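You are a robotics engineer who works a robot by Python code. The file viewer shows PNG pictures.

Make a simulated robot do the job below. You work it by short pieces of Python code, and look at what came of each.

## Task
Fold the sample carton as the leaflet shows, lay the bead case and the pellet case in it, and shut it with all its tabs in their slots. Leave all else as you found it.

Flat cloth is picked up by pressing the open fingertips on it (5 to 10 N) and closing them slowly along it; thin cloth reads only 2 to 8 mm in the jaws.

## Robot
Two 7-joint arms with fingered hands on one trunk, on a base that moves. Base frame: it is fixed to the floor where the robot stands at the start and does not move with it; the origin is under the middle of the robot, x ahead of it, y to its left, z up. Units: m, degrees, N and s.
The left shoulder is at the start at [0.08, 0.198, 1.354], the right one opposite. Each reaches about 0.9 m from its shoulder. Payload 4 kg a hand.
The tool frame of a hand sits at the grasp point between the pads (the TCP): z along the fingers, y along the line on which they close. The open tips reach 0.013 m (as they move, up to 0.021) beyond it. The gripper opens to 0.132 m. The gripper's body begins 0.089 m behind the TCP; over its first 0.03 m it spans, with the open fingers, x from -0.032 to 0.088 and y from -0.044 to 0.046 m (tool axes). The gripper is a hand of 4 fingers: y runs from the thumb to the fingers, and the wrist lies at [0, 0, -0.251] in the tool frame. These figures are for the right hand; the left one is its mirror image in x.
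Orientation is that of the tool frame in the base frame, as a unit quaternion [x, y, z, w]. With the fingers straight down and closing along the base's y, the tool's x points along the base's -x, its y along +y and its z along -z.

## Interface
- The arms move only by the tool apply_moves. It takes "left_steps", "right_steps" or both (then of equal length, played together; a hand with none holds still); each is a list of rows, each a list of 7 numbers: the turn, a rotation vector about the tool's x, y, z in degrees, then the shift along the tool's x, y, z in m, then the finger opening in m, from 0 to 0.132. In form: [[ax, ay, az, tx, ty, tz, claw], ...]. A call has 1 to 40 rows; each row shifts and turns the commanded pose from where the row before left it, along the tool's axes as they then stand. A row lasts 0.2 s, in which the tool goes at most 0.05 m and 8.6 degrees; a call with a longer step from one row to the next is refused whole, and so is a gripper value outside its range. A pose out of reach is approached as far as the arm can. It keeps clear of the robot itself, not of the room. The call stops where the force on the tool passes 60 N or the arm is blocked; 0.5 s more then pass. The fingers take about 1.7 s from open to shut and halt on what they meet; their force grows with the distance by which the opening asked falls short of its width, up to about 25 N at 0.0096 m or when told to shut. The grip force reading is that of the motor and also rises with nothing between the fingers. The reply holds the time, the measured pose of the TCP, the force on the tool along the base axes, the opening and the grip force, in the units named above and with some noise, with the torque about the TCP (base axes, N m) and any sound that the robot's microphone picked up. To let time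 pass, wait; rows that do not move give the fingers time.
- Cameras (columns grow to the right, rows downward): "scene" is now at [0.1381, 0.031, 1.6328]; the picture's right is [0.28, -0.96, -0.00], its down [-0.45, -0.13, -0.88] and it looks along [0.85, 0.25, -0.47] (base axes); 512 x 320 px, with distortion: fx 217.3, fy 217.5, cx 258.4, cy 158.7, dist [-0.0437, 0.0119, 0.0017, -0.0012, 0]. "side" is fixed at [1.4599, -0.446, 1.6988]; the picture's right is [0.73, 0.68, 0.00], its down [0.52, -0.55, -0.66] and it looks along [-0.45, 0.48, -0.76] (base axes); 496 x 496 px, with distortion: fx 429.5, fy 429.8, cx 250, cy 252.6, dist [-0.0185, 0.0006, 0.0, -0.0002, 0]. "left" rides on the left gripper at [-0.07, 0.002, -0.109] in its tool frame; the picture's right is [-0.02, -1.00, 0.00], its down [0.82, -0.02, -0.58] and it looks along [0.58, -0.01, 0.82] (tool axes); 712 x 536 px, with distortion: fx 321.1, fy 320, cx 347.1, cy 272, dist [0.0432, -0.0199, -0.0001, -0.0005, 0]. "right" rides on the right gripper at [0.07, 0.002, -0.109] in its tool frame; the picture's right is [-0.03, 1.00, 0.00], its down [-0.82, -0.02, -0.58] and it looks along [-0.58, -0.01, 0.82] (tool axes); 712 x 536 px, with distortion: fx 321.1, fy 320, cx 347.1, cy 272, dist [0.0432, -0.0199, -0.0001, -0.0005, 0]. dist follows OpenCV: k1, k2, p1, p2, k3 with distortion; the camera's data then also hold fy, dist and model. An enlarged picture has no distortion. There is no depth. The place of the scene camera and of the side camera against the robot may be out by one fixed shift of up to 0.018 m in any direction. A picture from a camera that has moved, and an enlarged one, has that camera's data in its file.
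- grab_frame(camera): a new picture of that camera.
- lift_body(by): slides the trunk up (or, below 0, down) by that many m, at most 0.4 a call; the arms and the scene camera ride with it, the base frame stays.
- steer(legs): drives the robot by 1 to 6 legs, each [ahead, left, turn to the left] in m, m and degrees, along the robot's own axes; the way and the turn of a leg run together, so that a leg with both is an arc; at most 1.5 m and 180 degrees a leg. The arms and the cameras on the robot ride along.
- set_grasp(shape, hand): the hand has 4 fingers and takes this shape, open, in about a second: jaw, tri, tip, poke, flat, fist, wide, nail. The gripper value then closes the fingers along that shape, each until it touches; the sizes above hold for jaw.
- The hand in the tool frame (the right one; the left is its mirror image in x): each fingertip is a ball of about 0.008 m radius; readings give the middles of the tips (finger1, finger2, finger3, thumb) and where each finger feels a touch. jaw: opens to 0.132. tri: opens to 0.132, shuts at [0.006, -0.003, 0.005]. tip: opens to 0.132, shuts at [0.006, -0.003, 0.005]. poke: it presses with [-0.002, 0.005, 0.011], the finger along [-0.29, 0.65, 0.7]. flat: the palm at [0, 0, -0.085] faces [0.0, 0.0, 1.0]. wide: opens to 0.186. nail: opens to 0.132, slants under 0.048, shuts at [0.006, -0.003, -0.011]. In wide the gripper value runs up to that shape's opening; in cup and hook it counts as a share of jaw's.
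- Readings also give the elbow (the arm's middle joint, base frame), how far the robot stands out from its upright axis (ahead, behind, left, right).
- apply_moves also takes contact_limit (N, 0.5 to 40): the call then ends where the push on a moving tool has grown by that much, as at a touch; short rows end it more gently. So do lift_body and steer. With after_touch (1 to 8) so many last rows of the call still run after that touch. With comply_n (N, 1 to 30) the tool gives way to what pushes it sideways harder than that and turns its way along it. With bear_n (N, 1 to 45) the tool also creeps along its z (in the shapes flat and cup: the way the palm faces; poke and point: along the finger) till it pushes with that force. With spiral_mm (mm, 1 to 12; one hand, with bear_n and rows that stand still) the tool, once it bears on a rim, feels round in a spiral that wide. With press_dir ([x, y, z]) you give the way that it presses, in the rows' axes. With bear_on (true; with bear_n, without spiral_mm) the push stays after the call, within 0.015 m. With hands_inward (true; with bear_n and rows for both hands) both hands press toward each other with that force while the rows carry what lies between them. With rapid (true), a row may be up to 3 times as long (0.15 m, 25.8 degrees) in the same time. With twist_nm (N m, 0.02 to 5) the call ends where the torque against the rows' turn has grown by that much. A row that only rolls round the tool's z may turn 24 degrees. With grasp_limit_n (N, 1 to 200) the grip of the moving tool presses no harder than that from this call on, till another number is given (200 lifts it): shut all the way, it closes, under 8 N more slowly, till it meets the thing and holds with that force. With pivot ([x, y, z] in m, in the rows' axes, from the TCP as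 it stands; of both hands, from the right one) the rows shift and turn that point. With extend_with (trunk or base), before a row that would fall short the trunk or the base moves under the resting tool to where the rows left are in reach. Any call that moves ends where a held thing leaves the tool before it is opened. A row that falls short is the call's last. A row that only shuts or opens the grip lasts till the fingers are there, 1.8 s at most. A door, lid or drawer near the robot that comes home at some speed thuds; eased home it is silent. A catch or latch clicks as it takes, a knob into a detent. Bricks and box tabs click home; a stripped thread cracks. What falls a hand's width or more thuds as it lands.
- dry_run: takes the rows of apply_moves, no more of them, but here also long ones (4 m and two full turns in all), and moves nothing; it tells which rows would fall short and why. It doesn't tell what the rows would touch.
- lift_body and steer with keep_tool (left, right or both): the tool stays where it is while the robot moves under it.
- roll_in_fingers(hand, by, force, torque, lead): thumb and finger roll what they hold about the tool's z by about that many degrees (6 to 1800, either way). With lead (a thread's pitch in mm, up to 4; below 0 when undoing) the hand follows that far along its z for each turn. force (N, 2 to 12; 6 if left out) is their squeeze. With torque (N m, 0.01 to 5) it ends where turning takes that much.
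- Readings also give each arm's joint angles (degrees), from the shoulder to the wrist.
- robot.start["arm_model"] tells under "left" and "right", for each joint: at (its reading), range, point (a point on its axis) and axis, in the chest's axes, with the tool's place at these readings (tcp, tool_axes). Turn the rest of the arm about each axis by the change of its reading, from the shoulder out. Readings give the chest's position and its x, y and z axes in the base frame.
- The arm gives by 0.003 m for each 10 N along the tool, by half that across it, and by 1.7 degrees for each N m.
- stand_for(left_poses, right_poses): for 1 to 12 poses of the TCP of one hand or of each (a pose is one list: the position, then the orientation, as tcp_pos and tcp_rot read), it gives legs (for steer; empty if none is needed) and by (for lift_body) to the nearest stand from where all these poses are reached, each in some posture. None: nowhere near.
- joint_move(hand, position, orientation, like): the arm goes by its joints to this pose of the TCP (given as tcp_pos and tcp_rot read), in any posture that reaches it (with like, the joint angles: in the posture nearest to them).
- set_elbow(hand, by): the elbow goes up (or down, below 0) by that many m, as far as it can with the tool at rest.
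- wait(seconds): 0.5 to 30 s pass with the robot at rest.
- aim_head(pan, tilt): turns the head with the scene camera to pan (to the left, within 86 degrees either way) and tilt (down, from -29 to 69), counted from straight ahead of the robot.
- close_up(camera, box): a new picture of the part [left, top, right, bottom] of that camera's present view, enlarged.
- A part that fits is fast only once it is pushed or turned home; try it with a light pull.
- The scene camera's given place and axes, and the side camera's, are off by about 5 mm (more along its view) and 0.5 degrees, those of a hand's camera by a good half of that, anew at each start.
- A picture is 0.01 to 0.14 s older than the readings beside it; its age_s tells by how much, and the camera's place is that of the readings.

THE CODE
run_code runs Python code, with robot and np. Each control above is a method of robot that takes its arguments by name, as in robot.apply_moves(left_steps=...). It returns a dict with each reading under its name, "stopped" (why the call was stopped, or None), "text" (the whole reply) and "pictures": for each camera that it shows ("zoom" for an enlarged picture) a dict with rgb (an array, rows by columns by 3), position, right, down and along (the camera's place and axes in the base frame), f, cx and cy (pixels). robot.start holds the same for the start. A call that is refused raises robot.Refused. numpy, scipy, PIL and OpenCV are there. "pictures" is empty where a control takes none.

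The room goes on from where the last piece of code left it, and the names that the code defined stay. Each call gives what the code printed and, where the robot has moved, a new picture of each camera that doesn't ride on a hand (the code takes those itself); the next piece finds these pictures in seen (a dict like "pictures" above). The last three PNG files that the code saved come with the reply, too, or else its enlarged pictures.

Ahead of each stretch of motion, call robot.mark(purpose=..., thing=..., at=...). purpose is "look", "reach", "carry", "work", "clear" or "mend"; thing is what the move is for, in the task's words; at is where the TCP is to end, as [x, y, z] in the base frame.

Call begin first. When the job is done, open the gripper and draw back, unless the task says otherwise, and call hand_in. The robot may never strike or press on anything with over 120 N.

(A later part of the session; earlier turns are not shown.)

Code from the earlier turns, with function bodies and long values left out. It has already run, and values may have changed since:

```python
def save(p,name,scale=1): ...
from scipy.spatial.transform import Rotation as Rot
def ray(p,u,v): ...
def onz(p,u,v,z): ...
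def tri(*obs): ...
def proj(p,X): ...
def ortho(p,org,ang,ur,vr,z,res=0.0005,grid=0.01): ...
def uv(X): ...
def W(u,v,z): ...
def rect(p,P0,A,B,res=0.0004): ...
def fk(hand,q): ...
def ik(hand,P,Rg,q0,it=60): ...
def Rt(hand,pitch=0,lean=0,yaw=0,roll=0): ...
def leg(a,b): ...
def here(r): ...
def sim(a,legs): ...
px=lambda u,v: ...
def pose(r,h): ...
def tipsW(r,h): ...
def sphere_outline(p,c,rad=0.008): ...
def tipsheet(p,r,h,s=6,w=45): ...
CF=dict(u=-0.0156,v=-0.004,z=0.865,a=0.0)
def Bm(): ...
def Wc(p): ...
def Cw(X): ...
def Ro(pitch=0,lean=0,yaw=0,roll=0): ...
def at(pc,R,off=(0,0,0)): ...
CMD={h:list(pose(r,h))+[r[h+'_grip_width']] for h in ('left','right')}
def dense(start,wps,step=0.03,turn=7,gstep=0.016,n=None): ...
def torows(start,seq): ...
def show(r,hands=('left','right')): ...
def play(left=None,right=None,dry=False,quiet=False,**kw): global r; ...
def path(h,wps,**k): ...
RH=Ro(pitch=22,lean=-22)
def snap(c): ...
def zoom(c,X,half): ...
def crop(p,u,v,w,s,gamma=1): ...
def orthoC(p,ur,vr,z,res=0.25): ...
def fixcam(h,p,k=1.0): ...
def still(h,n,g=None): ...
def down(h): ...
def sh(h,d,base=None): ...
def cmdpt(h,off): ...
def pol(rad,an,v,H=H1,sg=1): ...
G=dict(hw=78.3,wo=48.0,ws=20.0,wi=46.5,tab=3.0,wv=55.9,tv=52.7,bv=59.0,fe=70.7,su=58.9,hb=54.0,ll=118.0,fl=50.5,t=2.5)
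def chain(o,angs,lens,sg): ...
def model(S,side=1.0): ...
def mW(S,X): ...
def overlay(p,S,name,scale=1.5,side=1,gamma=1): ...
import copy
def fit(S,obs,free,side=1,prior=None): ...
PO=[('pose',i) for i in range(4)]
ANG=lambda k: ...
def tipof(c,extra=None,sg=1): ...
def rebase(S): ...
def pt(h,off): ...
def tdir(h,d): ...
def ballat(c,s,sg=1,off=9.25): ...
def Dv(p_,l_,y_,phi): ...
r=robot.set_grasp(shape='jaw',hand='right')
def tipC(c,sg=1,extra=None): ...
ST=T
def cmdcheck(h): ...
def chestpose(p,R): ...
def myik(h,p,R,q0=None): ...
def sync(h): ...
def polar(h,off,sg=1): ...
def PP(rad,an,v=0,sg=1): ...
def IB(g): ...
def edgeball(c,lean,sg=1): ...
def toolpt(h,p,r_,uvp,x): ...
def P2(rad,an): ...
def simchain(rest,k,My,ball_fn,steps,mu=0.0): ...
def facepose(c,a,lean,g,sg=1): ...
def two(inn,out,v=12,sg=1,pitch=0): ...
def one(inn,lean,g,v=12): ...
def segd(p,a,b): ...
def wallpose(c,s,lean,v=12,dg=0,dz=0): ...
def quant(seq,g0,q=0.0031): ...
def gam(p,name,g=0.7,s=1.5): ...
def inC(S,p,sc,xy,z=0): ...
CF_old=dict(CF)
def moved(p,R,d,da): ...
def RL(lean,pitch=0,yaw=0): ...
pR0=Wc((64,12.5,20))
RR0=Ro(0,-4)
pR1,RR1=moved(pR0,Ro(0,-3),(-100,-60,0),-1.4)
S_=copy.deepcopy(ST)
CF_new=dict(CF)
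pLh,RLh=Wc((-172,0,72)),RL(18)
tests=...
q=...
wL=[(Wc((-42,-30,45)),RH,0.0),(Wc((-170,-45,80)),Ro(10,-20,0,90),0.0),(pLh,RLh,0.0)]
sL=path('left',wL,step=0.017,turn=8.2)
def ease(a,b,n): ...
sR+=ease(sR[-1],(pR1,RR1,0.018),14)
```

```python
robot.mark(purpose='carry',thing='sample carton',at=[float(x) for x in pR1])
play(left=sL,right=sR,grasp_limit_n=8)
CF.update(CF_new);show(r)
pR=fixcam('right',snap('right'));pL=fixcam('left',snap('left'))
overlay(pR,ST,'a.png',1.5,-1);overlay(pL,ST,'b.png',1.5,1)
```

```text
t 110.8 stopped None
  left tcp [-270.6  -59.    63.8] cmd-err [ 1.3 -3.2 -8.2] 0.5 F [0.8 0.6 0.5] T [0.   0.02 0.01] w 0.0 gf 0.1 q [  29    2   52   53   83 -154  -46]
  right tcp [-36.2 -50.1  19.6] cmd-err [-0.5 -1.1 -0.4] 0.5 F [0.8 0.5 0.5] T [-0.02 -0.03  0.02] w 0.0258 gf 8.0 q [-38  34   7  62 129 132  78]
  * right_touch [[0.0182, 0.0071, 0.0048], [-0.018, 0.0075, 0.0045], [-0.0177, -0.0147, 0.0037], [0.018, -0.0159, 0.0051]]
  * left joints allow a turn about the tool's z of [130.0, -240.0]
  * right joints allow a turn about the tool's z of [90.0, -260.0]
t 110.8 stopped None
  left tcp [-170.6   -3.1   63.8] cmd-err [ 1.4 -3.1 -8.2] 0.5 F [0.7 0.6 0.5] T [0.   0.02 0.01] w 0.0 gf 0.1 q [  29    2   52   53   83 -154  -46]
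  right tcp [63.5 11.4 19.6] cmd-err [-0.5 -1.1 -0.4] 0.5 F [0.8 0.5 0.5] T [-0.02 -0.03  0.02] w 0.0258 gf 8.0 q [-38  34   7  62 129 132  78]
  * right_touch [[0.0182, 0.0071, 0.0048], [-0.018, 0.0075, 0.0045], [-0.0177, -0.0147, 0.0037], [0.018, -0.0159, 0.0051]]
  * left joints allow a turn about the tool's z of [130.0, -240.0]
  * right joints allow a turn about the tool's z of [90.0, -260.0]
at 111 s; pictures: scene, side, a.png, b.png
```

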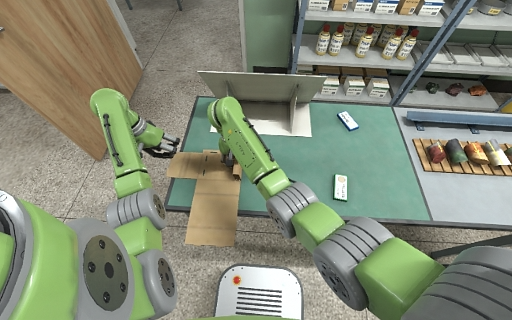

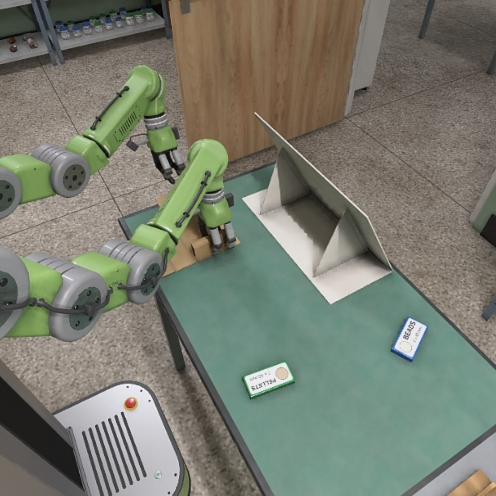

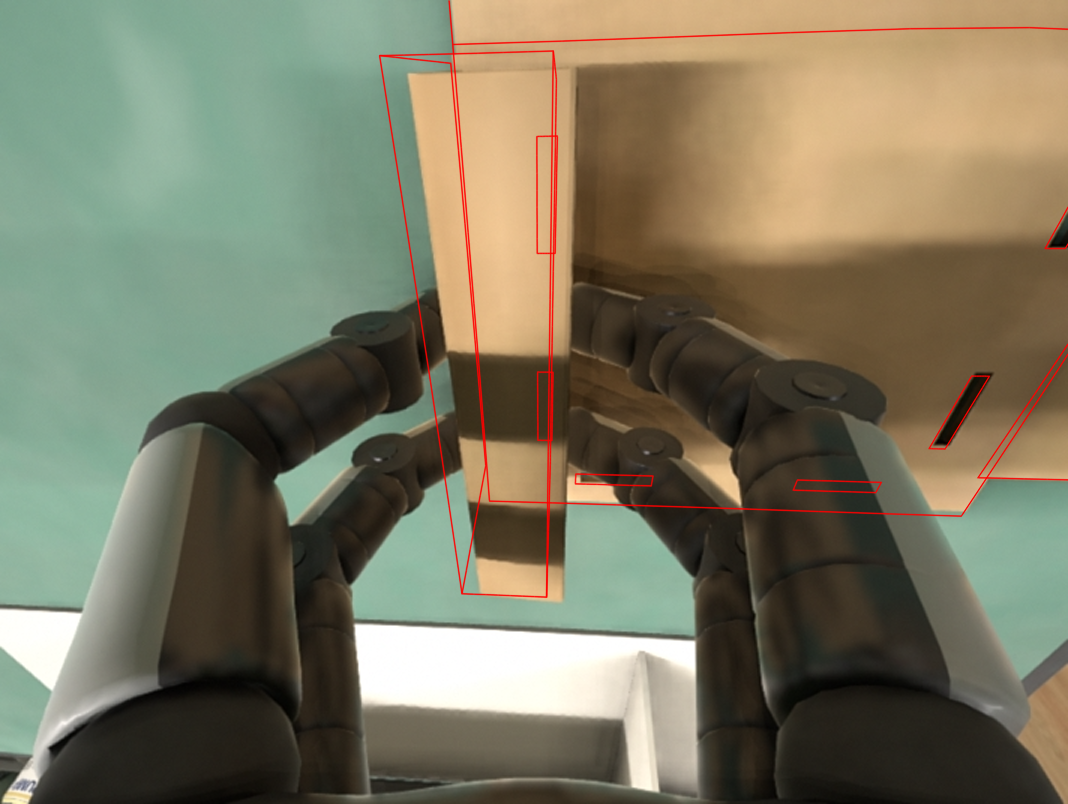

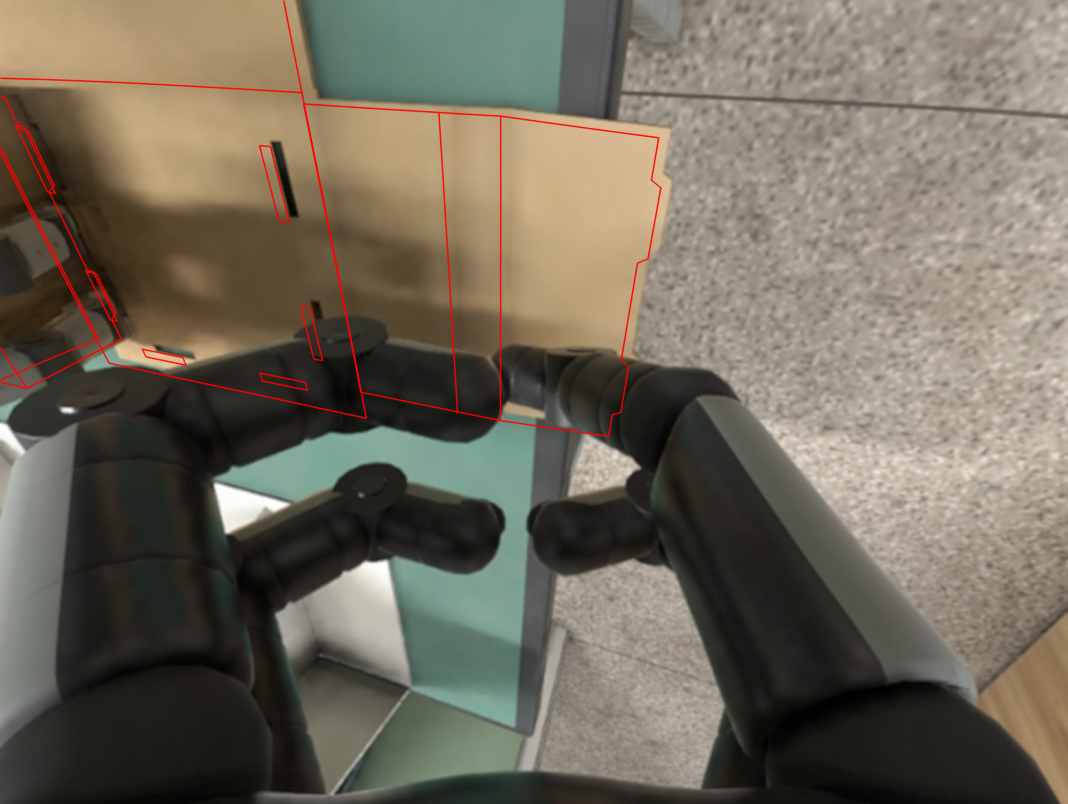

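```python
CMD['left'][0]=Wc(cmdcheck('left'));print(Cw(CMD['left'][0]),cmdcheck('right'))
RHR=Ro(10,-1)
sR=[(Wc((66,12.5,21)),Ro(1,-3),0.030),(Wc((68,10,24)),Ro(3,-2),0.042),(Wc((68.3,2,26)),Ro(6,-1),0.042),(Wc((68.3,-6,26)),Ro(9,-1),0.042),(Wc((68.3,-10,24)),RHR,0.042)]
robot.mark(purpose='reach',thing='floor of the carton',at=[float(x) for x in Wc((68.3,-10,20))])
play(right=sR,grasp_limit_n=200)
print(np.round([Cw(x) for x in tipsW(r,'right')],1),r['right_fingertips'])
pR=fixcam('right',snap('right'));overlay(pR,ST,'a.png',1.5,-1)
```

```text
[-171.289    -2.7202   63.729 ] [63.9067 12.1603 20.1787]
t 112.3 stopped None
  right tcp [ 67.9 -10.   25.3] cmd-err [-0.4  0.   1.3] 0.0 F [ 0.3  0.2 -0.7] T [-0.01  0.01  0.  ] w 0.041 gf 0.0 q [-41  20  11  78 126 129  81]
  * right joints allow a turn about the tool's z of [90.0, -260.0]
[[ 39.8 -26.3  16.8]
 [ 39.4   8.5  23.2]
 [ 97.4   9.2  22.9]
 [ 96.8 -26.8  18.4]] [[0.0174, 0.0283, 0.0051], [-0.0179, 0.0285, 0.0048], [-0.0184, -0.0295, 0.0062], [0.0178, -0.0288, 0.0044]]
at 112 s; pictures: scene, side, a.png
```

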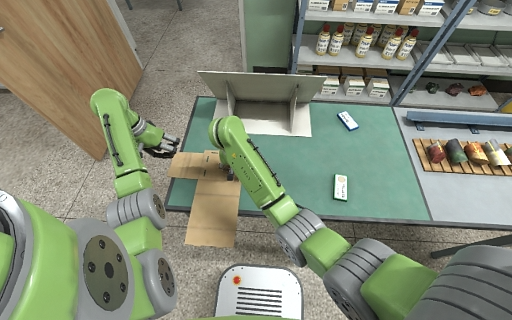

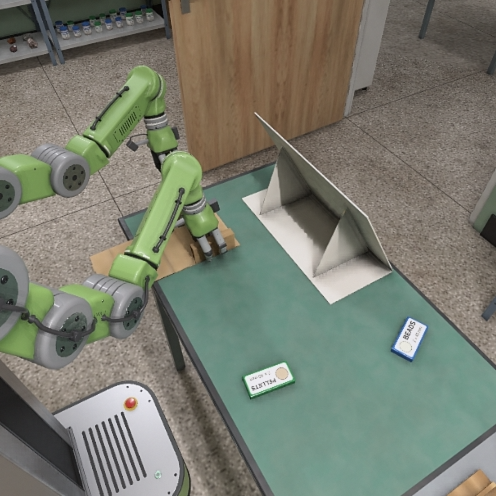

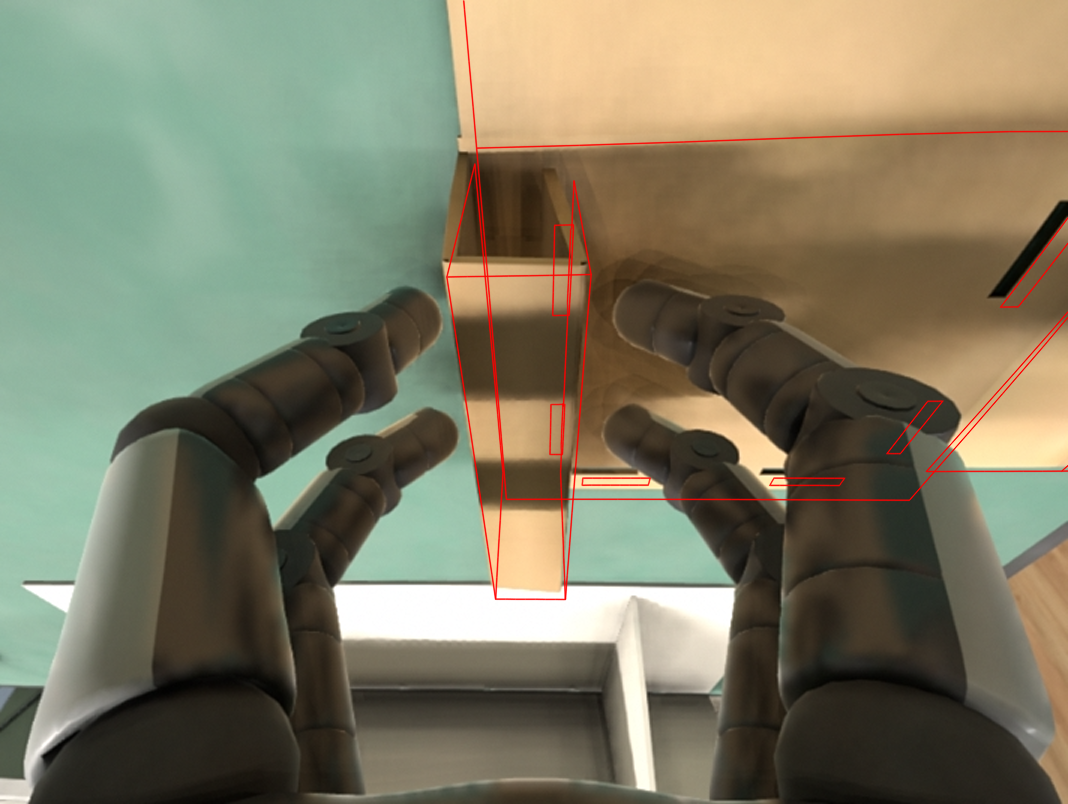

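```python
robot.mark(purpose='work',thing='floor of the carton',at=[float(x) for x in Wc((68.3,-10,20))])
play(right=[(sh('right',(0,0,-2.5)),RHR,0.042),(sh('right',(0,0,-5)),RHR,0.042),(sh('right',(0,0,-5)),RHR,0.042)],bear_n=15,bear_on=True,press_dir=down('right'))
print(np.round([Cw(x) for x in tipsW(r,'right')],1))
robot.mark(purpose='reach',thing='left side flap of the carton',at=[float(x) for x in Wc((-153,0,2))])
r=robot.set_grasp(shape='jaw',hand='left');CMD['left'][2]=0.132;show(r);print(r['left_fingertips'])
pR=fixcam('right',snap('right'));pL=fixcam('left',snap('left'))
save(pR,'a.png',1.5);save(pL,'b.png',1.5)
```

```text
t 113.4 stopped None
  right tcp [65.3 -9.7 14.9] cmd-err [0. 0. 0.] 0.9 F [-0.5 -2.2 15.8] T [-0.37  0.36  0.03] w 0.0416 gf 0.0 q [-40  21  10  77 130 125  84]
  * right_still pressing with 15
  * right_touch [[0.0229, 0.0248, 0.0129], None, None, None]
  * right joints allow a turn about the tool's z of [80.0, -260.0]
[[ 39.6 -27.2   8.5]
 [ 36.8   8.7  13.1]
 [ 94.8   9.5  12. ]
 [ 94.1 -26.5   7.6]]
t 114.3 stopped None
  left tcp [-172.    -3.4   64.9] cmd-err [-0.7 -0.6  1.2] 0.4 F [-0.5  0.3 -0.5] T [-0.    0.01  0.01] w 0.1293 gf 0.1 q [  29    3   52   53   82 -154  -46]
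  right tcp [66.2 -8.7 16.5] cmd-err [0.9 1.  1.6] 1.1 F [ 1.  -3.6 18.4] T [-0.44  0.49  0.09] w 0.0407 gf 0.1 q [-40  21  10  77 130 126  83]
  * right_still pressing with 15
  * right_touch [[0.0231, 0.0257, 0.0147], None, None, None]
[[-0.0181, 0.0686, 0.0068], [0.018, 0.0686, 0.0061], [0.0176, -0.0692, 0.0057], [-0.0165, -0.0689, 0.0082]]
at 114 s; pictures: scene, side, a.png, b.png
```

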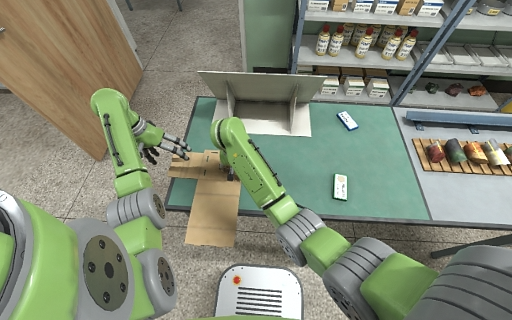

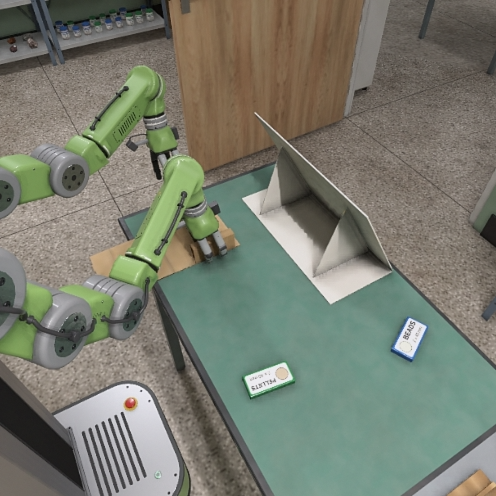

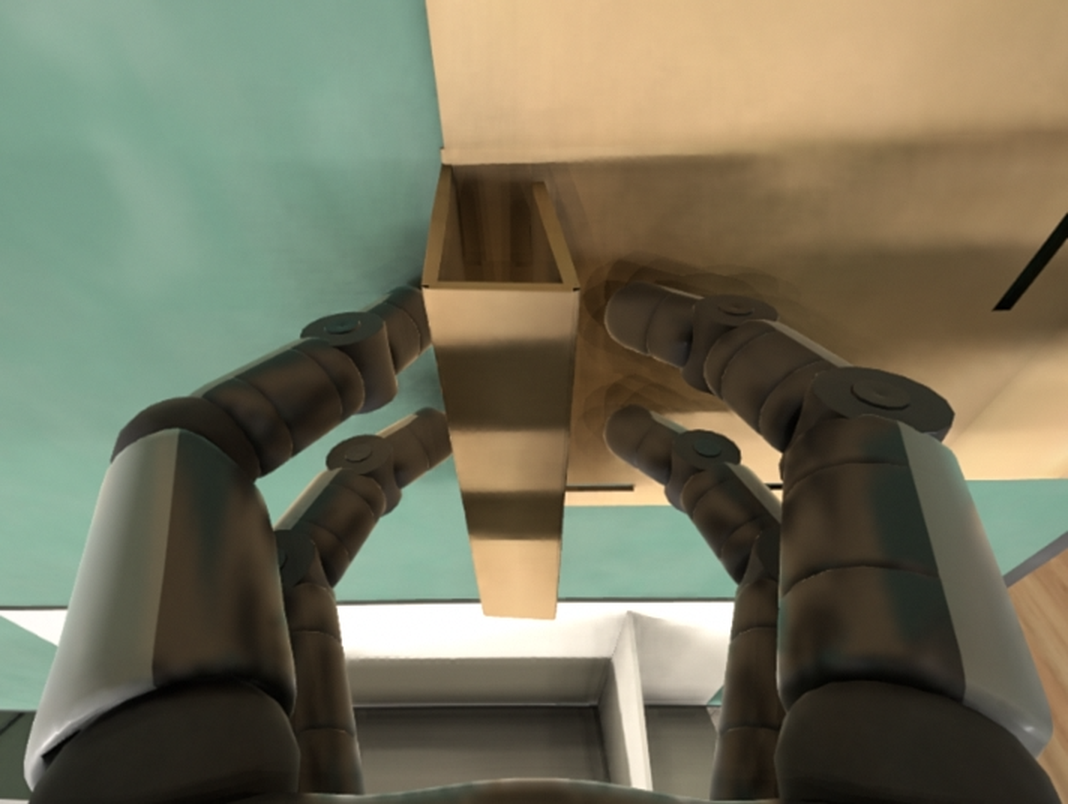

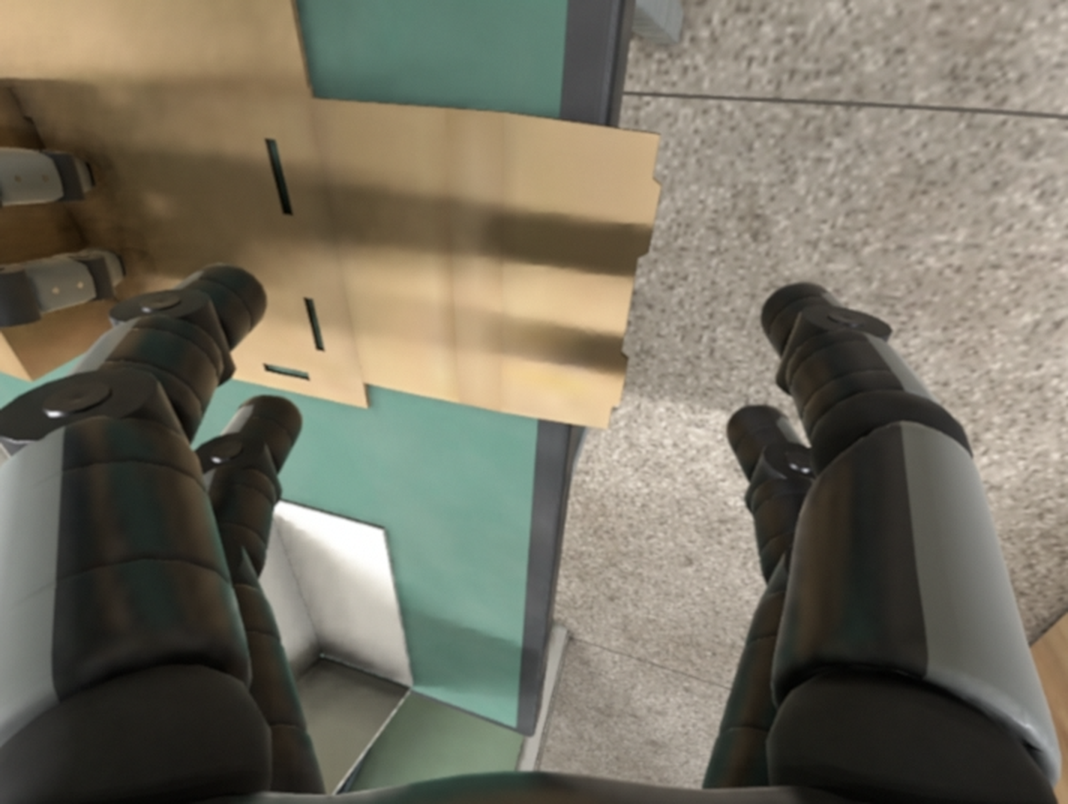

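```python
pL=fixcam('left',snap('left'));pR=fixcam('right',snap('right'))
oL={'L1b+':(313,97),'L4b+':(659,133),'L4f+':(608,428),'Fl+':(368,408),'L1f+':(367,384),'Lsi1b+':(265,139),'Lso2b+':(292,214),'Lsi2f+':(304,298),'Lso1f+':(324,350),'Ltob+':(661,186),'Ltib+':(649,253)}
SL=fit(ST,[(pL,1.5,oL)],PO)
SR=fit(ST,[(pR,1.5,{'R2b-':(422,286),'R3b-':(580,289),'R2f-':(483,616),'R3f-':(555,620),'Lsi2b+':(992,310),'B1r+':(442,151)})],PO+ANG('R')[:2])
for xy in [(622,0),(607,123),(570,430),(560,118),(538,420)]: print(xy,np.round(inC(SL,pL,1.5,xy),1))
overlay(pL,SL,'a.png',1.5,1)
```

```text
{'R': [90, 90, 90], 'L': [0, 0, 0], 'B': [0, 0, 0], 'pose': [1.0, -3.3, -3.9, -0.6]} res [-1.2  0.1  0.5  0.9 -0.5  0.2 -0.   0.9 -2.6 -0.4  1.1 -0.8  1.7  0.3  0.4 -0.3  0.9  1.2  0.2 -1.7 -0.7  0. ]
{'R': [93.1, 82.9, 90.0], 'L': [0, 0, 0], 'B': [0, 0, 0], 'pose': [3.2, -1.1, -2.1, 0.0]} res [-0.  -0.6 -0.9 -1.1  0.8  1.2  1.2  1.3 -1.1  0.7  0.9  0.3]
(622, 0) [-177.   -81.9    0. ]
(607, 123) [-177.1  -54.5    0. ]
(570, 430) [-177.2   59.4    0. ]
(560, 118) [-162.8  -55.     0. ]
(538, 420) [-162.8   57.7    0. ]
at 114 s; pictures: a.png
```

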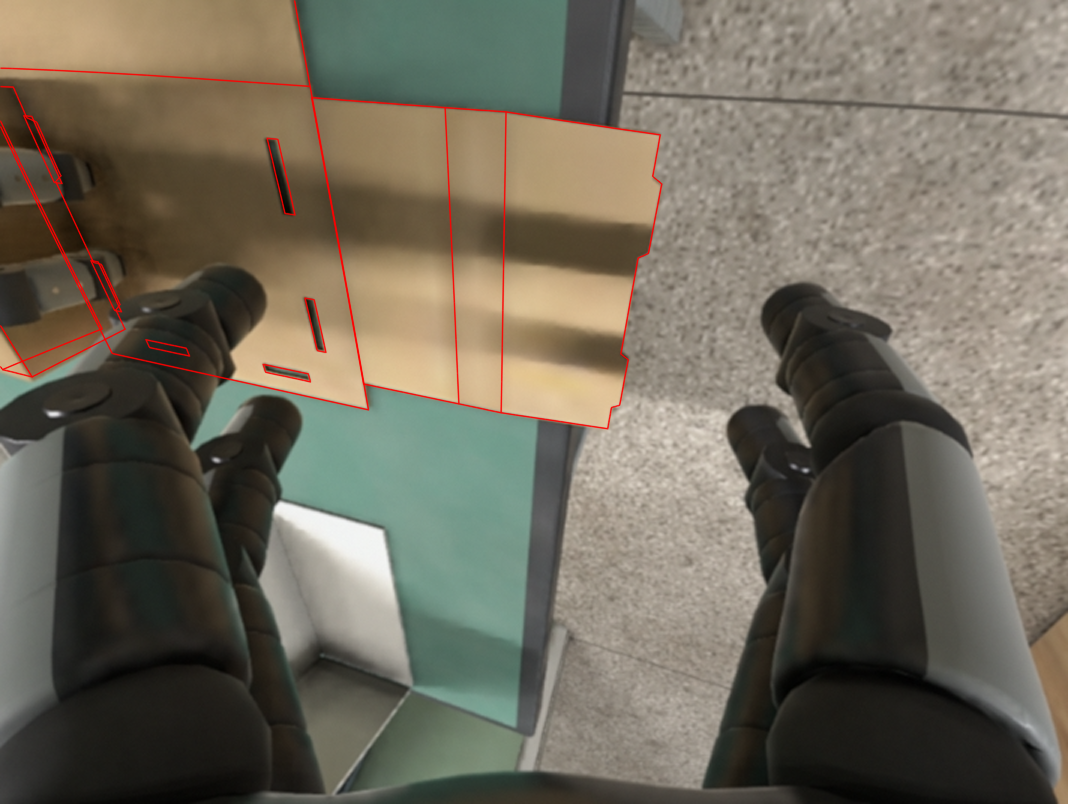

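```python
S_=copy.deepcopy(ST);S_['pose']=[1.0,-3.3,-2.8,-0.6];rebase(S_)
def slant(g): return np.interp(g,[0,35,69,132],[36,28.5,21.6,-15])
def twoL(inn,out,v=0):
    inn=np.array(inn,float);out=np.array(out,float);d=out-inn;g=max((np.linalg.norm(d)-16)/1000,0)
    lean=np.degrees(np.arctan2(-d[1],d[0]));R=RL(lean);m=(inn+out)/2
    p,R=at((-m[0],v,m[1]),R,(0,0,5));return (p,R,g)
def oneL(inn,lean,g,v=0):
    R=RL(lean);p,R=at((-inn[0],v,inn[1]),R,IB(g));return (p,R,g)
def edgeO(I,E,a):
    I=np.array(I,float);O=np.array(E,float)+[5,-15]
    for k in range(30):
        d=O-I;g=np.linalg.norm(d)-16;lam=np.degrees(np.arctan2(-d[1],d[0]));ps=np.radians(slant(g)+lam)
        O=0.5*O+0.5*(np.array(E)-a*np.array([np.sin(ps),np.cos(ps)])+8*np.array([np.cos(ps),-np.sin(ps)]))
    print('I',I,'E',np.round(E,1),'O',np.round(O,1),'g %.1f lean %.1f psi %.1f'%(g,lam,np.degrees(ps)));return O
def Eof(c):
    P,A=chain((G['hw'],1.25),c,[48,20,49.5],1);return P[-1]+1.25*np.array([np.sin(A[-1]),-np.cos(A[-1])])
w0=[twoL((127.8,22),(211,-7)),twoL((121,15),(204,-14)),twoL((113.6,13.3),(193,-14.5))]
w1=[]
for I,c,a in [((113,12),(0,6,4),13),((113,11.8),(0,14,10),14),((113,11.8),(0,25,9),15.5),((113.5,11.8),(0,36,7),17),((114,11.5),(0,46,6),18)]:
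    w1.append(twoL(I,edgeO(I,Eof(c),a)))
s0=path('left',w0,step=0.02,gstep=0.015);s1=dense(s0[-1],w1,step=0.007,turn=4.5,gstep=0.005)
seq=s0+quant(s1,s0[-1][2]);print(len(s0),len(s1),[round(float(x[2])*1000,1) for x in seq])
for x in seq[:len(s0)]: print(np.round(Cw(x[0]+x[1]@np.array([0,-(8+x[2]*500),5])/1000),1),np.round(Cw(x[0]+x[1]@np.array([0,(8+x[2]*500),5])/1000),1))
play(left=seq,dry=True)
```

```text
I [113.  12.] E [195.2  10.7] O [194.7  -4.6] g 67.3 lean 11.5 psi 33.4
I [113.   11.8] E [191.4  25.1] O [192.9   9. ] g 63.9 lean 2.0 psi 24.6
I [113.   11.8] E [186.2  36.3] O [189.   19.1] g 60.4 lean -5.5 psi 17.8
I [113.5  11.8] E [179.5  45.9] O [184.   27.6] g 56.2 lean -12.6 psi 11.6
I [114.   11.5] E [171.7  53.9] O [178.2  35.3] g 52.4 lean -20.3 psi 4.6
5 9 [117.2, 102.3, 87.5, 72.6, 68.1, 68.1, 68.1, 65.0, 65.0, 61.7, 58.6, 58.6, 54.6, 51.5]
[-233.6   -1.4   27.4] [-107.2   -0.4   69.2]
[-226.1   -0.9   16. ] [-114.    -0.3   53.7]
[-218.7   -0.4    4.7] [-120.8   -0.2   38.2]
[-211.3   -0.    -6.6] [-127.6   -0.    22.6]
[-193.     0.   -14.5] [-113.6   -0.    13.3]
14 rows: every row is in reach
left fingertips at the last pose, as now bent (base frame): [[0.741, 0.036, 0.859], [0.751, 0.071, 0.859], [0.628, 0.109, 0.908], [0.617, 0.076, 0.906]]
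at 114 s; pictures: scene, side
```

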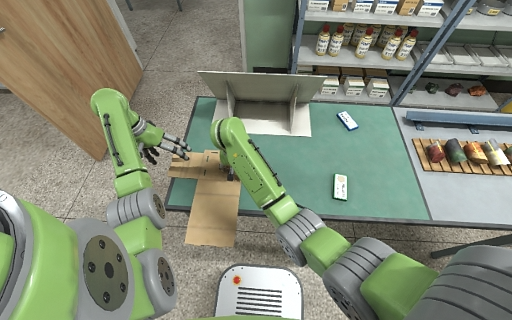

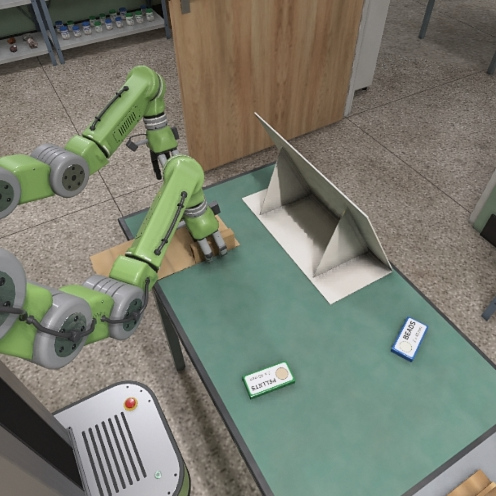

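```python
s0=path('left',w0[:1],step=0.016,gstep=0.013);s0+=quant(dense(s0[-1],w0[1:],step=0.006),s0[-1][2])
robot.mark(purpose='reach',thing='left side flap of the carton',at=[float(x) for x in s0[-1][0]])
play(left=s0)
print(np.round([Cw(x) for x in tipsW(r,'left')],1))
pL=fixcam('left',snap('left'));overlay(pL,ST,'a.png',1.5,1)
zs=robot.close_up(camera='scene',box=[140,125,220,185])['pictures']['zoom'];save(zs,'b.png',1.6)
```

```text
t 116.7 stopped None
  left tcp [-155.3   -0.7    3.7] cmd-err [-0.4 -0.7 -0.4] 0.8 F [-1.4 -0.   0.1] T [ 0.01 -0.01 -0.04] w 0.0692 gf 0.0 q [  28    6   37   58   72 -141  -58]
  * left_touch [None, None, None, [-0.0173, -0.0395, -0.0077]]
  * right_still pressing with 15
  * right_touch [[0.0227, 0.028, 0.0137], None, None, None]
  * left joints allow a turn about the tool's z of [120.0, -250.0]
[[-114.3  -19.3   12.8]
 [-115.2   17.6   12.4]
 [-193.3   17.   -15.1]
 [-195.3  -19.   -15.2]]
at 117 s; pictures: scene, side, a.png, b.png
```

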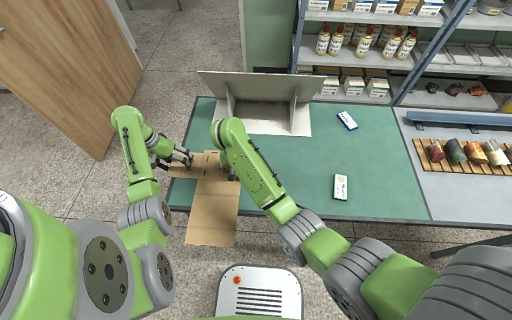

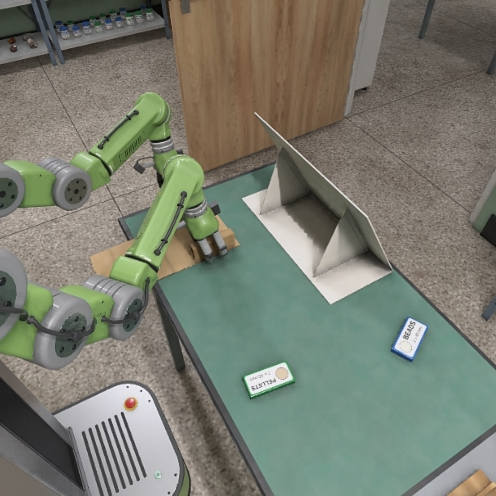

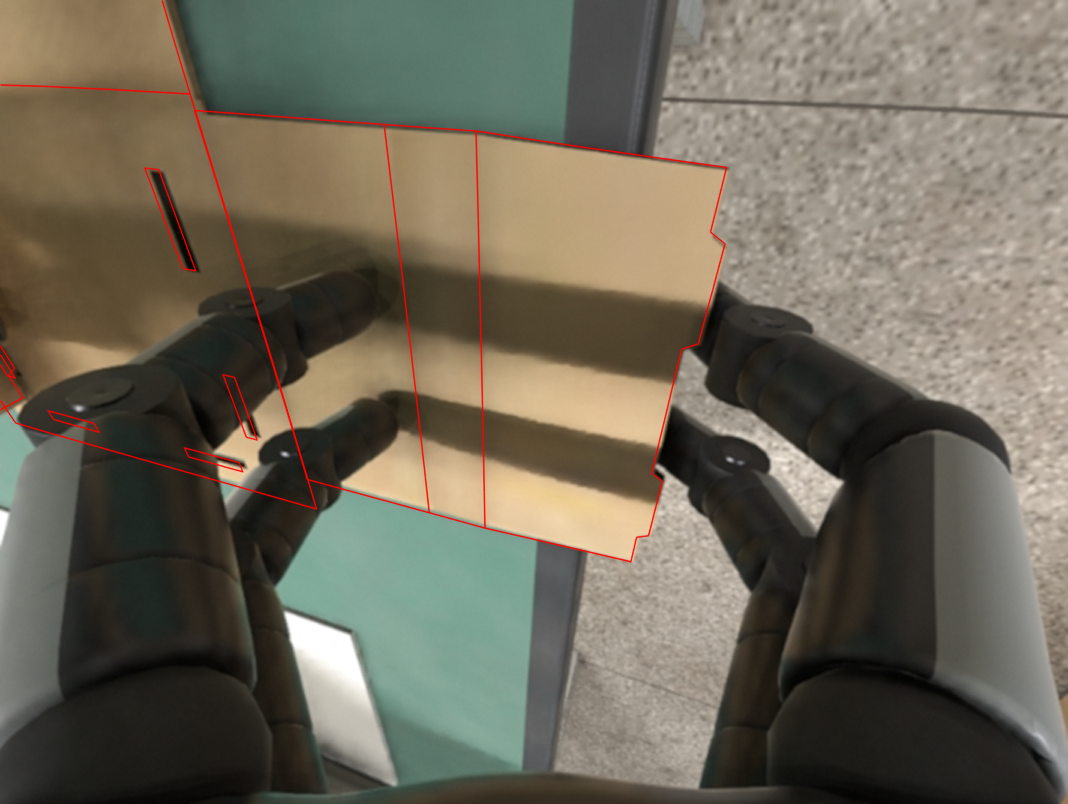

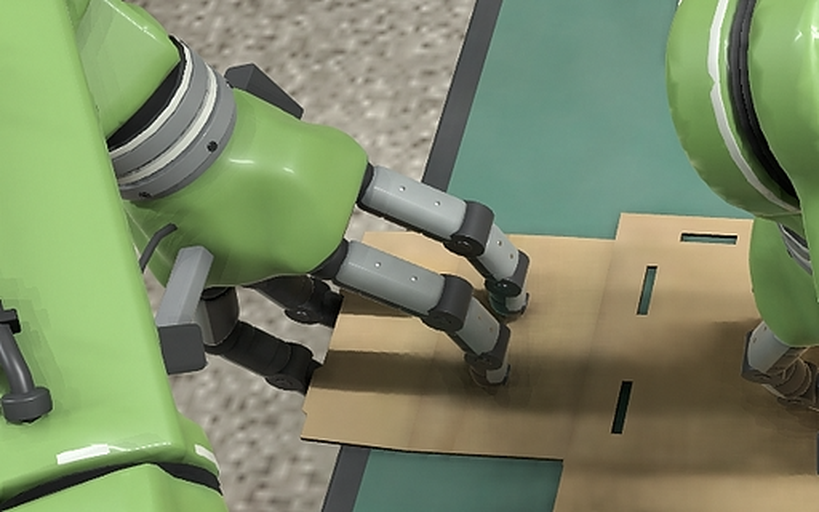

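```python
s1=quant(path('left',w1,step=0.007,turn=4.5,gstep=0.005),CMD['left'][2])
robot.mark(purpose='work',thing='left side flap of the carton',at=[float(x) for x in s1[-1][0]])
play(left=s1)
print(np.round([Cw(x) for x in tipsW(r,'left')],1),r['left_fingertips'])
pL=fixcam('left',snap('left'));ST['L']=[2,44,6];overlay(pL,ST,'a.png',1.5,1)
zs=robot.close_up(camera='scene',box=[140,125,220,185])['pictures']['zoom'];save(zs,'b.png',1.6)
```

```text
t 119.0 stopped None
  left tcp [-141.9   -3.    29.5] cmd-err [ 2.5 -3.   1.4] 0.5 F [-2.4  0.1  0.3] T [-0.03 -0.07 -0.03] w 0.0533 gf 0.0 q [   5   -4   37   76   29 -136  -50]
  * left_touch [None, None, [0.0191, -0.0343, -0.011], [-0.0174, -0.0365, -0.0121]]
  * right_still pressing with 15
  * right_touch [[0.0237, 0.029, 0.014], None, None, None]
  * left joints allow a turn about the tool's z of [120.0, -230.0]
[[-118.4  -19.9   16.4]
 [-117.5   15.2   16.2]
 [-171.2   14.5   36.1]
 [-180.2  -21.5   38.2]] [[-0.0169, 0.0265, 0.0042], [0.0182, 0.0275, 0.0038], [0.0176, -0.0298, 0.004], [-0.0184, -0.039, 0.0055]]
at 119 s; pictures: scene, side, a.png, b.png
```

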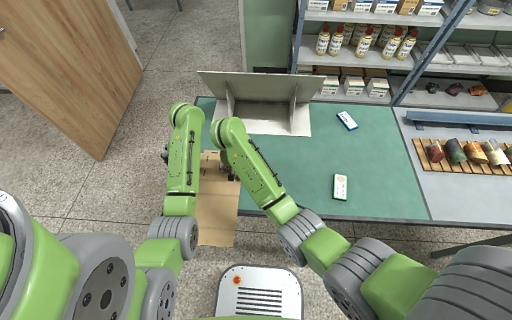

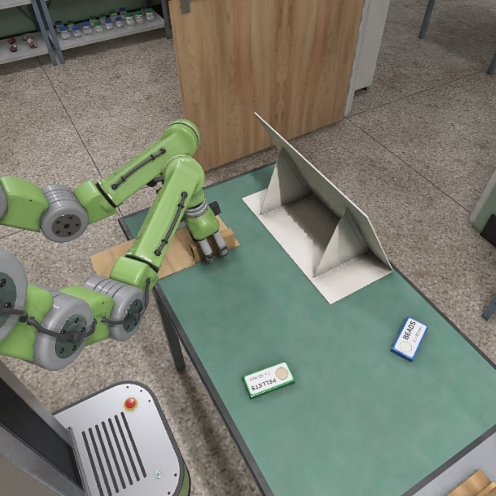

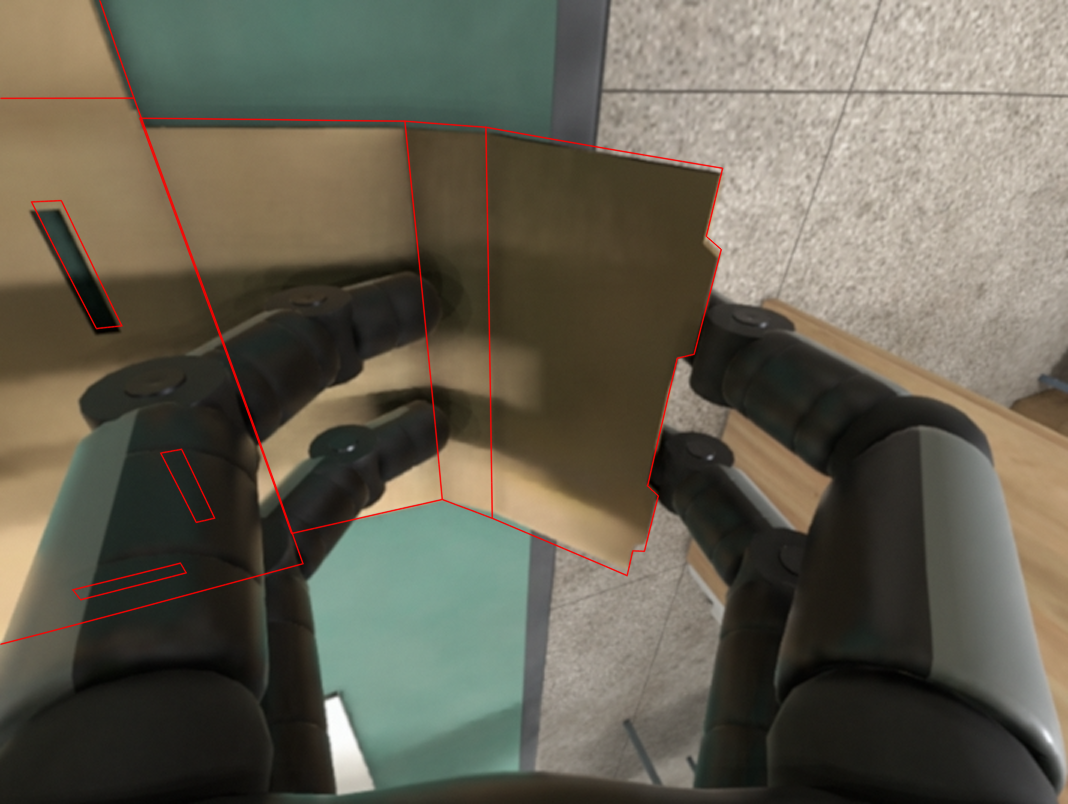

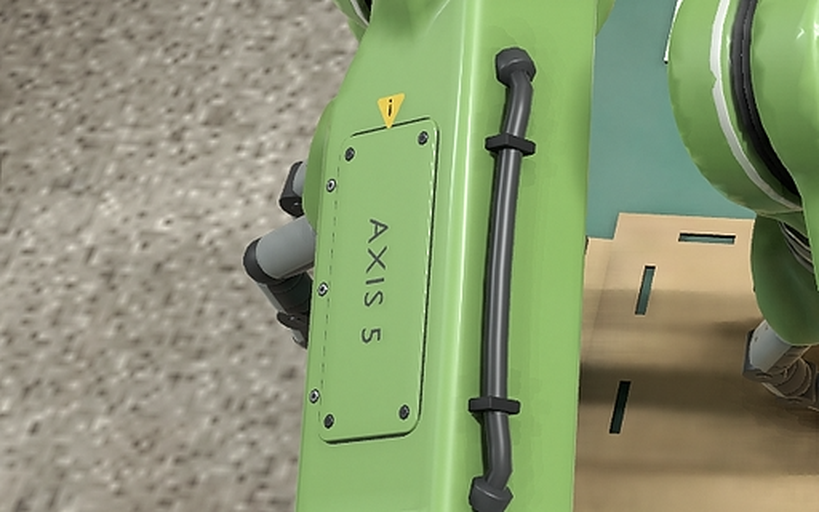

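```python
w2=[twoL(I,edgeO(I,E,a)) for I,E,a in [((120,17),(171.7,53.5),17),((127,15),(172,50),17),((131.5,12),(172.5,46),17),((134.5,10.3),(172.5,43),17)]]
w2+=[twoL((134.5,10.3),(174,24)),twoL((134.5,10.3),(168,22))]
s2=quant(path('left',w2,step=0.004,turn=4,gstep=0.004),CMD['left'][2]);print([round(float(x[2])*1000,1) for x in s2])
robot.mark(purpose='work',thing='left side flap of the carton',at=[float(x) for x in s2[-1][0]])
play(left=s2)
print(np.round([Cw(x) for x in tipsW(r,'left')],1),r['left_fingertips'])
pL=fixcam('left',snap('left'));ST['L']=[0,3,70];overlay(pL,ST,'a.png',1.5,1)
pR=fixcam('right',snap('right'));save(pR,'b.png',1.2)
```

```text
I [120.  17.] E [171.7  53.5] O [177.   35.5] g 43.9 lean -18.0 psi 8.7
I [127.  15.] E [172  50] O [177.1  31.9] g 36.9 lean -18.7 psi 9.5
I [131.5  12. ] E [172.5  46. ] O [177.4  27.9] g 32.6 lean -19.1 psi 10.0
I [134.5  10.3] E [172.5  43. ] O [177.1  24.8] g 29.0 lean -18.8 psi 11.0
[48.8, 45.1, 41.5, 37.8, 34.1, 30.5, 26.8, 23.1, 19.5]
t 121.1 stopped None
  left tcp [-148.5   -0.7   21.5] cmd-err [ 1.1 -0.7  0.6] 0.3 F [1.2 1.2 3.1] T [ 0.   -0.11  0.05] w 0.0288 gf 7.8 q [   6   -3   36   76   30 -134  -52]
  * left_touch [[-0.0179, 0.0079, 0.0112], [0.0182, 0.0084, 0.0111], [0.0179, -0.0099, -0.0022], [-0.0178, -0.0277, -0.022]]
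  * right_still pressing with 15
  * right_touch [[0.0234, 0.0303, 0.0139], None, None, None]
  * left joints allow a turn about the tool's z of [120.0, -230.0]
[[-138.4  -18.3   15.4]
 [-138.4   16.6   16. ]
 [-162.6   17.5   25. ]
 [-170.8  -18.8   26.2]] [[-0.0176, 0.0116, 0.0024], [0.0173, 0.0114, 0.0017], [0.0182, -0.0144, 0.0013], [-0.0181, -0.0226, 0.0031]]
at 121 s; pictures: scene, side, a.png, b.png
```

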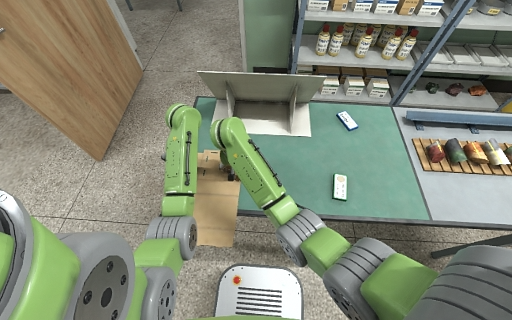

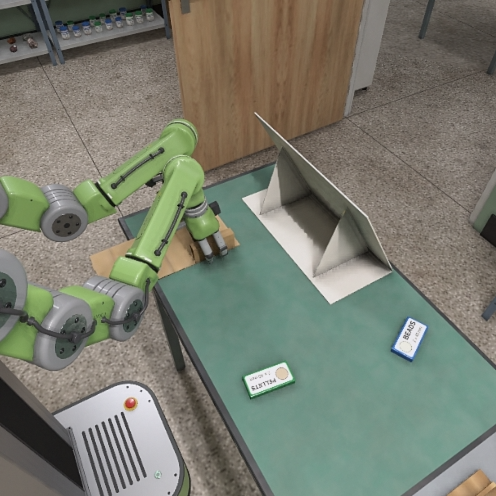

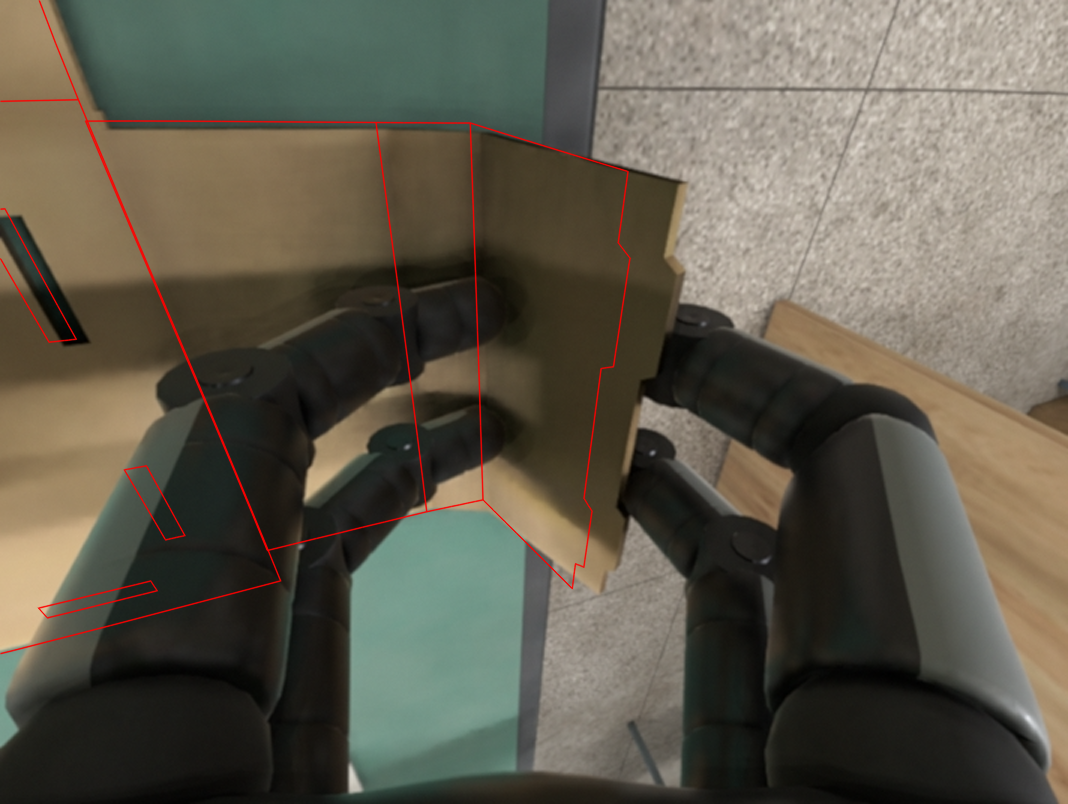

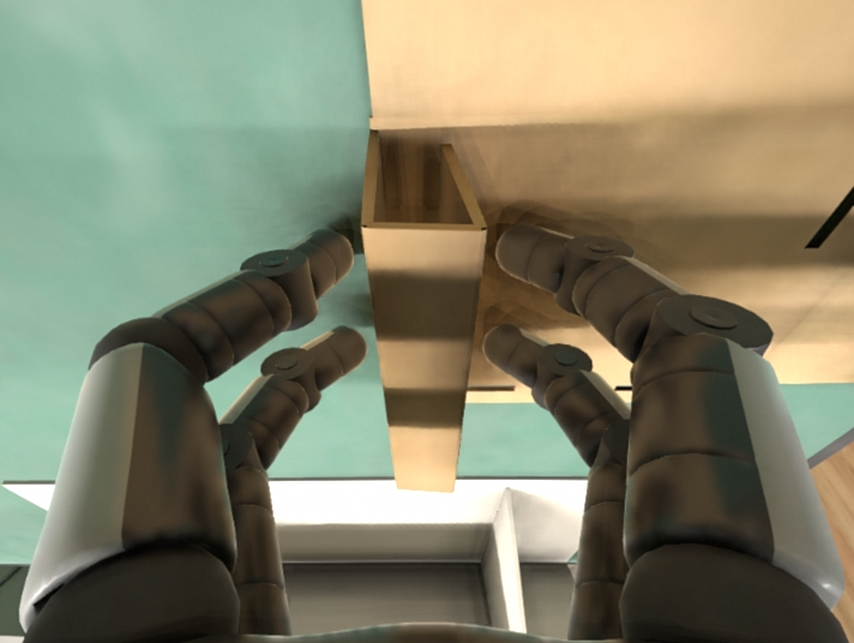

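```python
S1=fit(ST,[(pL,1.5,{'L1b+':(107,127),'L3b+':(484,133),'L4b+':(681,182),'L4f+':(598,593),'L3f+':(489,510),'Lsi2b+':(64,345),'Lso2b+':(89,343),'Lso1b+':(22,216),'Ltob+':(677,274)})],PO+ANG('L'))
overlay(pL,S1,'a.png',1.5,1);print(chain((G['hw'],1.25),S1['L'],[48,20,49.5],1)[0])
```

```text
{'R': [90, 90, 90], 'L': [-1.8, 20.0, 47.2], 'B': [0, 0, 0], 'pose': [-2.4, 0.2, 1.4, -0.6]} res [-0.9  0.4  0.6  0.5 -1.3  1.8 -0.2  0.7 -0.1  1.4 -0.5  0.8  0.9  0.3  0.6 -1.5  0.9 -3.3]
[array([78.3 ,  1.25]), array([126.2753,  -0.2883]), array([145.2766,   5.9528]), array([165.9318,  50.9374])]
at 121 s; pictures: a.png
```

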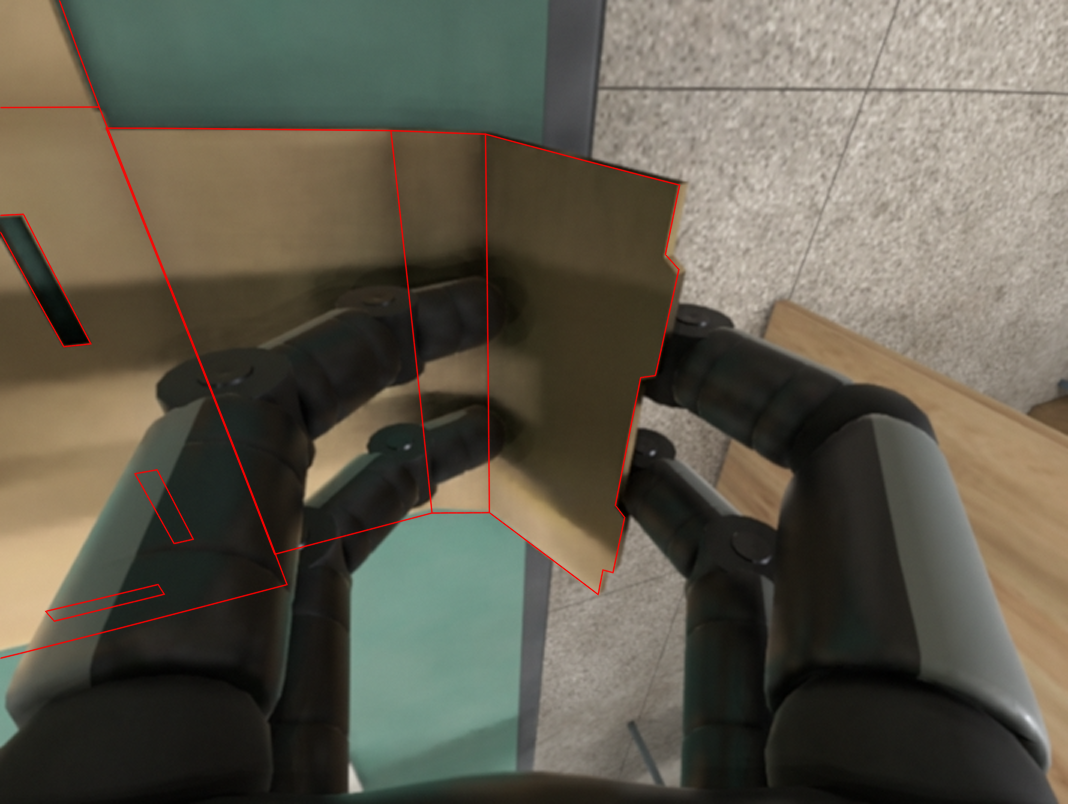

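```python
def TL(x,z,lean,g,v=0): return (Wc((-x,v,z)),RL(lean),g)
s3=[TL(147.5,19.8,-19,0.012),TL(145.8,19,-19.5,0.004),TL(144.3,18.5,-20,0.0),TL(143.5,18.5,-20,0.0),TL(143.5,18.5,-20,0.0)]
robot.mark(purpose='work',thing='left side flap of the carton',at=[float(x) for x in s3[-1][0]])
play(left=s3)
print(np.round([Cw(x) for x in tipsW(r,'left')],1),r['left_fingertips'])
pL=fixcam('left',snap('left'));S1['L']=[0,10,95];overlay(pL,S1,'a.png',1.5,1)
```

```text
t 122.3 stopped None
  left tcp [-142.6   -0.1   20.4] cmd-err [ 0.9 -0.1  1.9] 0.7 F [-0.4  0.7  3.4] T [ 0.06 -0.07  0.06] w 0.0225 gf 7.7 q [   5   -3   36   76   28 -134  -51]
  * left_touch [[-0.0168, 0.0031, 0.0094], [0.0199, 0.0031, 0.0087], [0.0176, -0.0077, -0.0006], [-0.018, -0.0249, -0.0244]]
  * right_still pressing with 15
  * right_touch [[0.0228, 0.029, 0.0139], None, None, None]
  * left joints allow a turn about the tool's z of [120.0, -230.0]
[[-136.8  -17.8   17.6]
 [-136.1   17.8   16.6]
 [-156.1   17.8   21.6]
 [-160.4  -19.    24.5]] [[-0.0177, 0.0064, 0.0007], [0.0179, 0.0075, 0.0012], [0.018, -0.013, 0.0035], [-0.0188, -0.0181, 0.0025]]
at 122 s; pictures: scene, side, a.png
```

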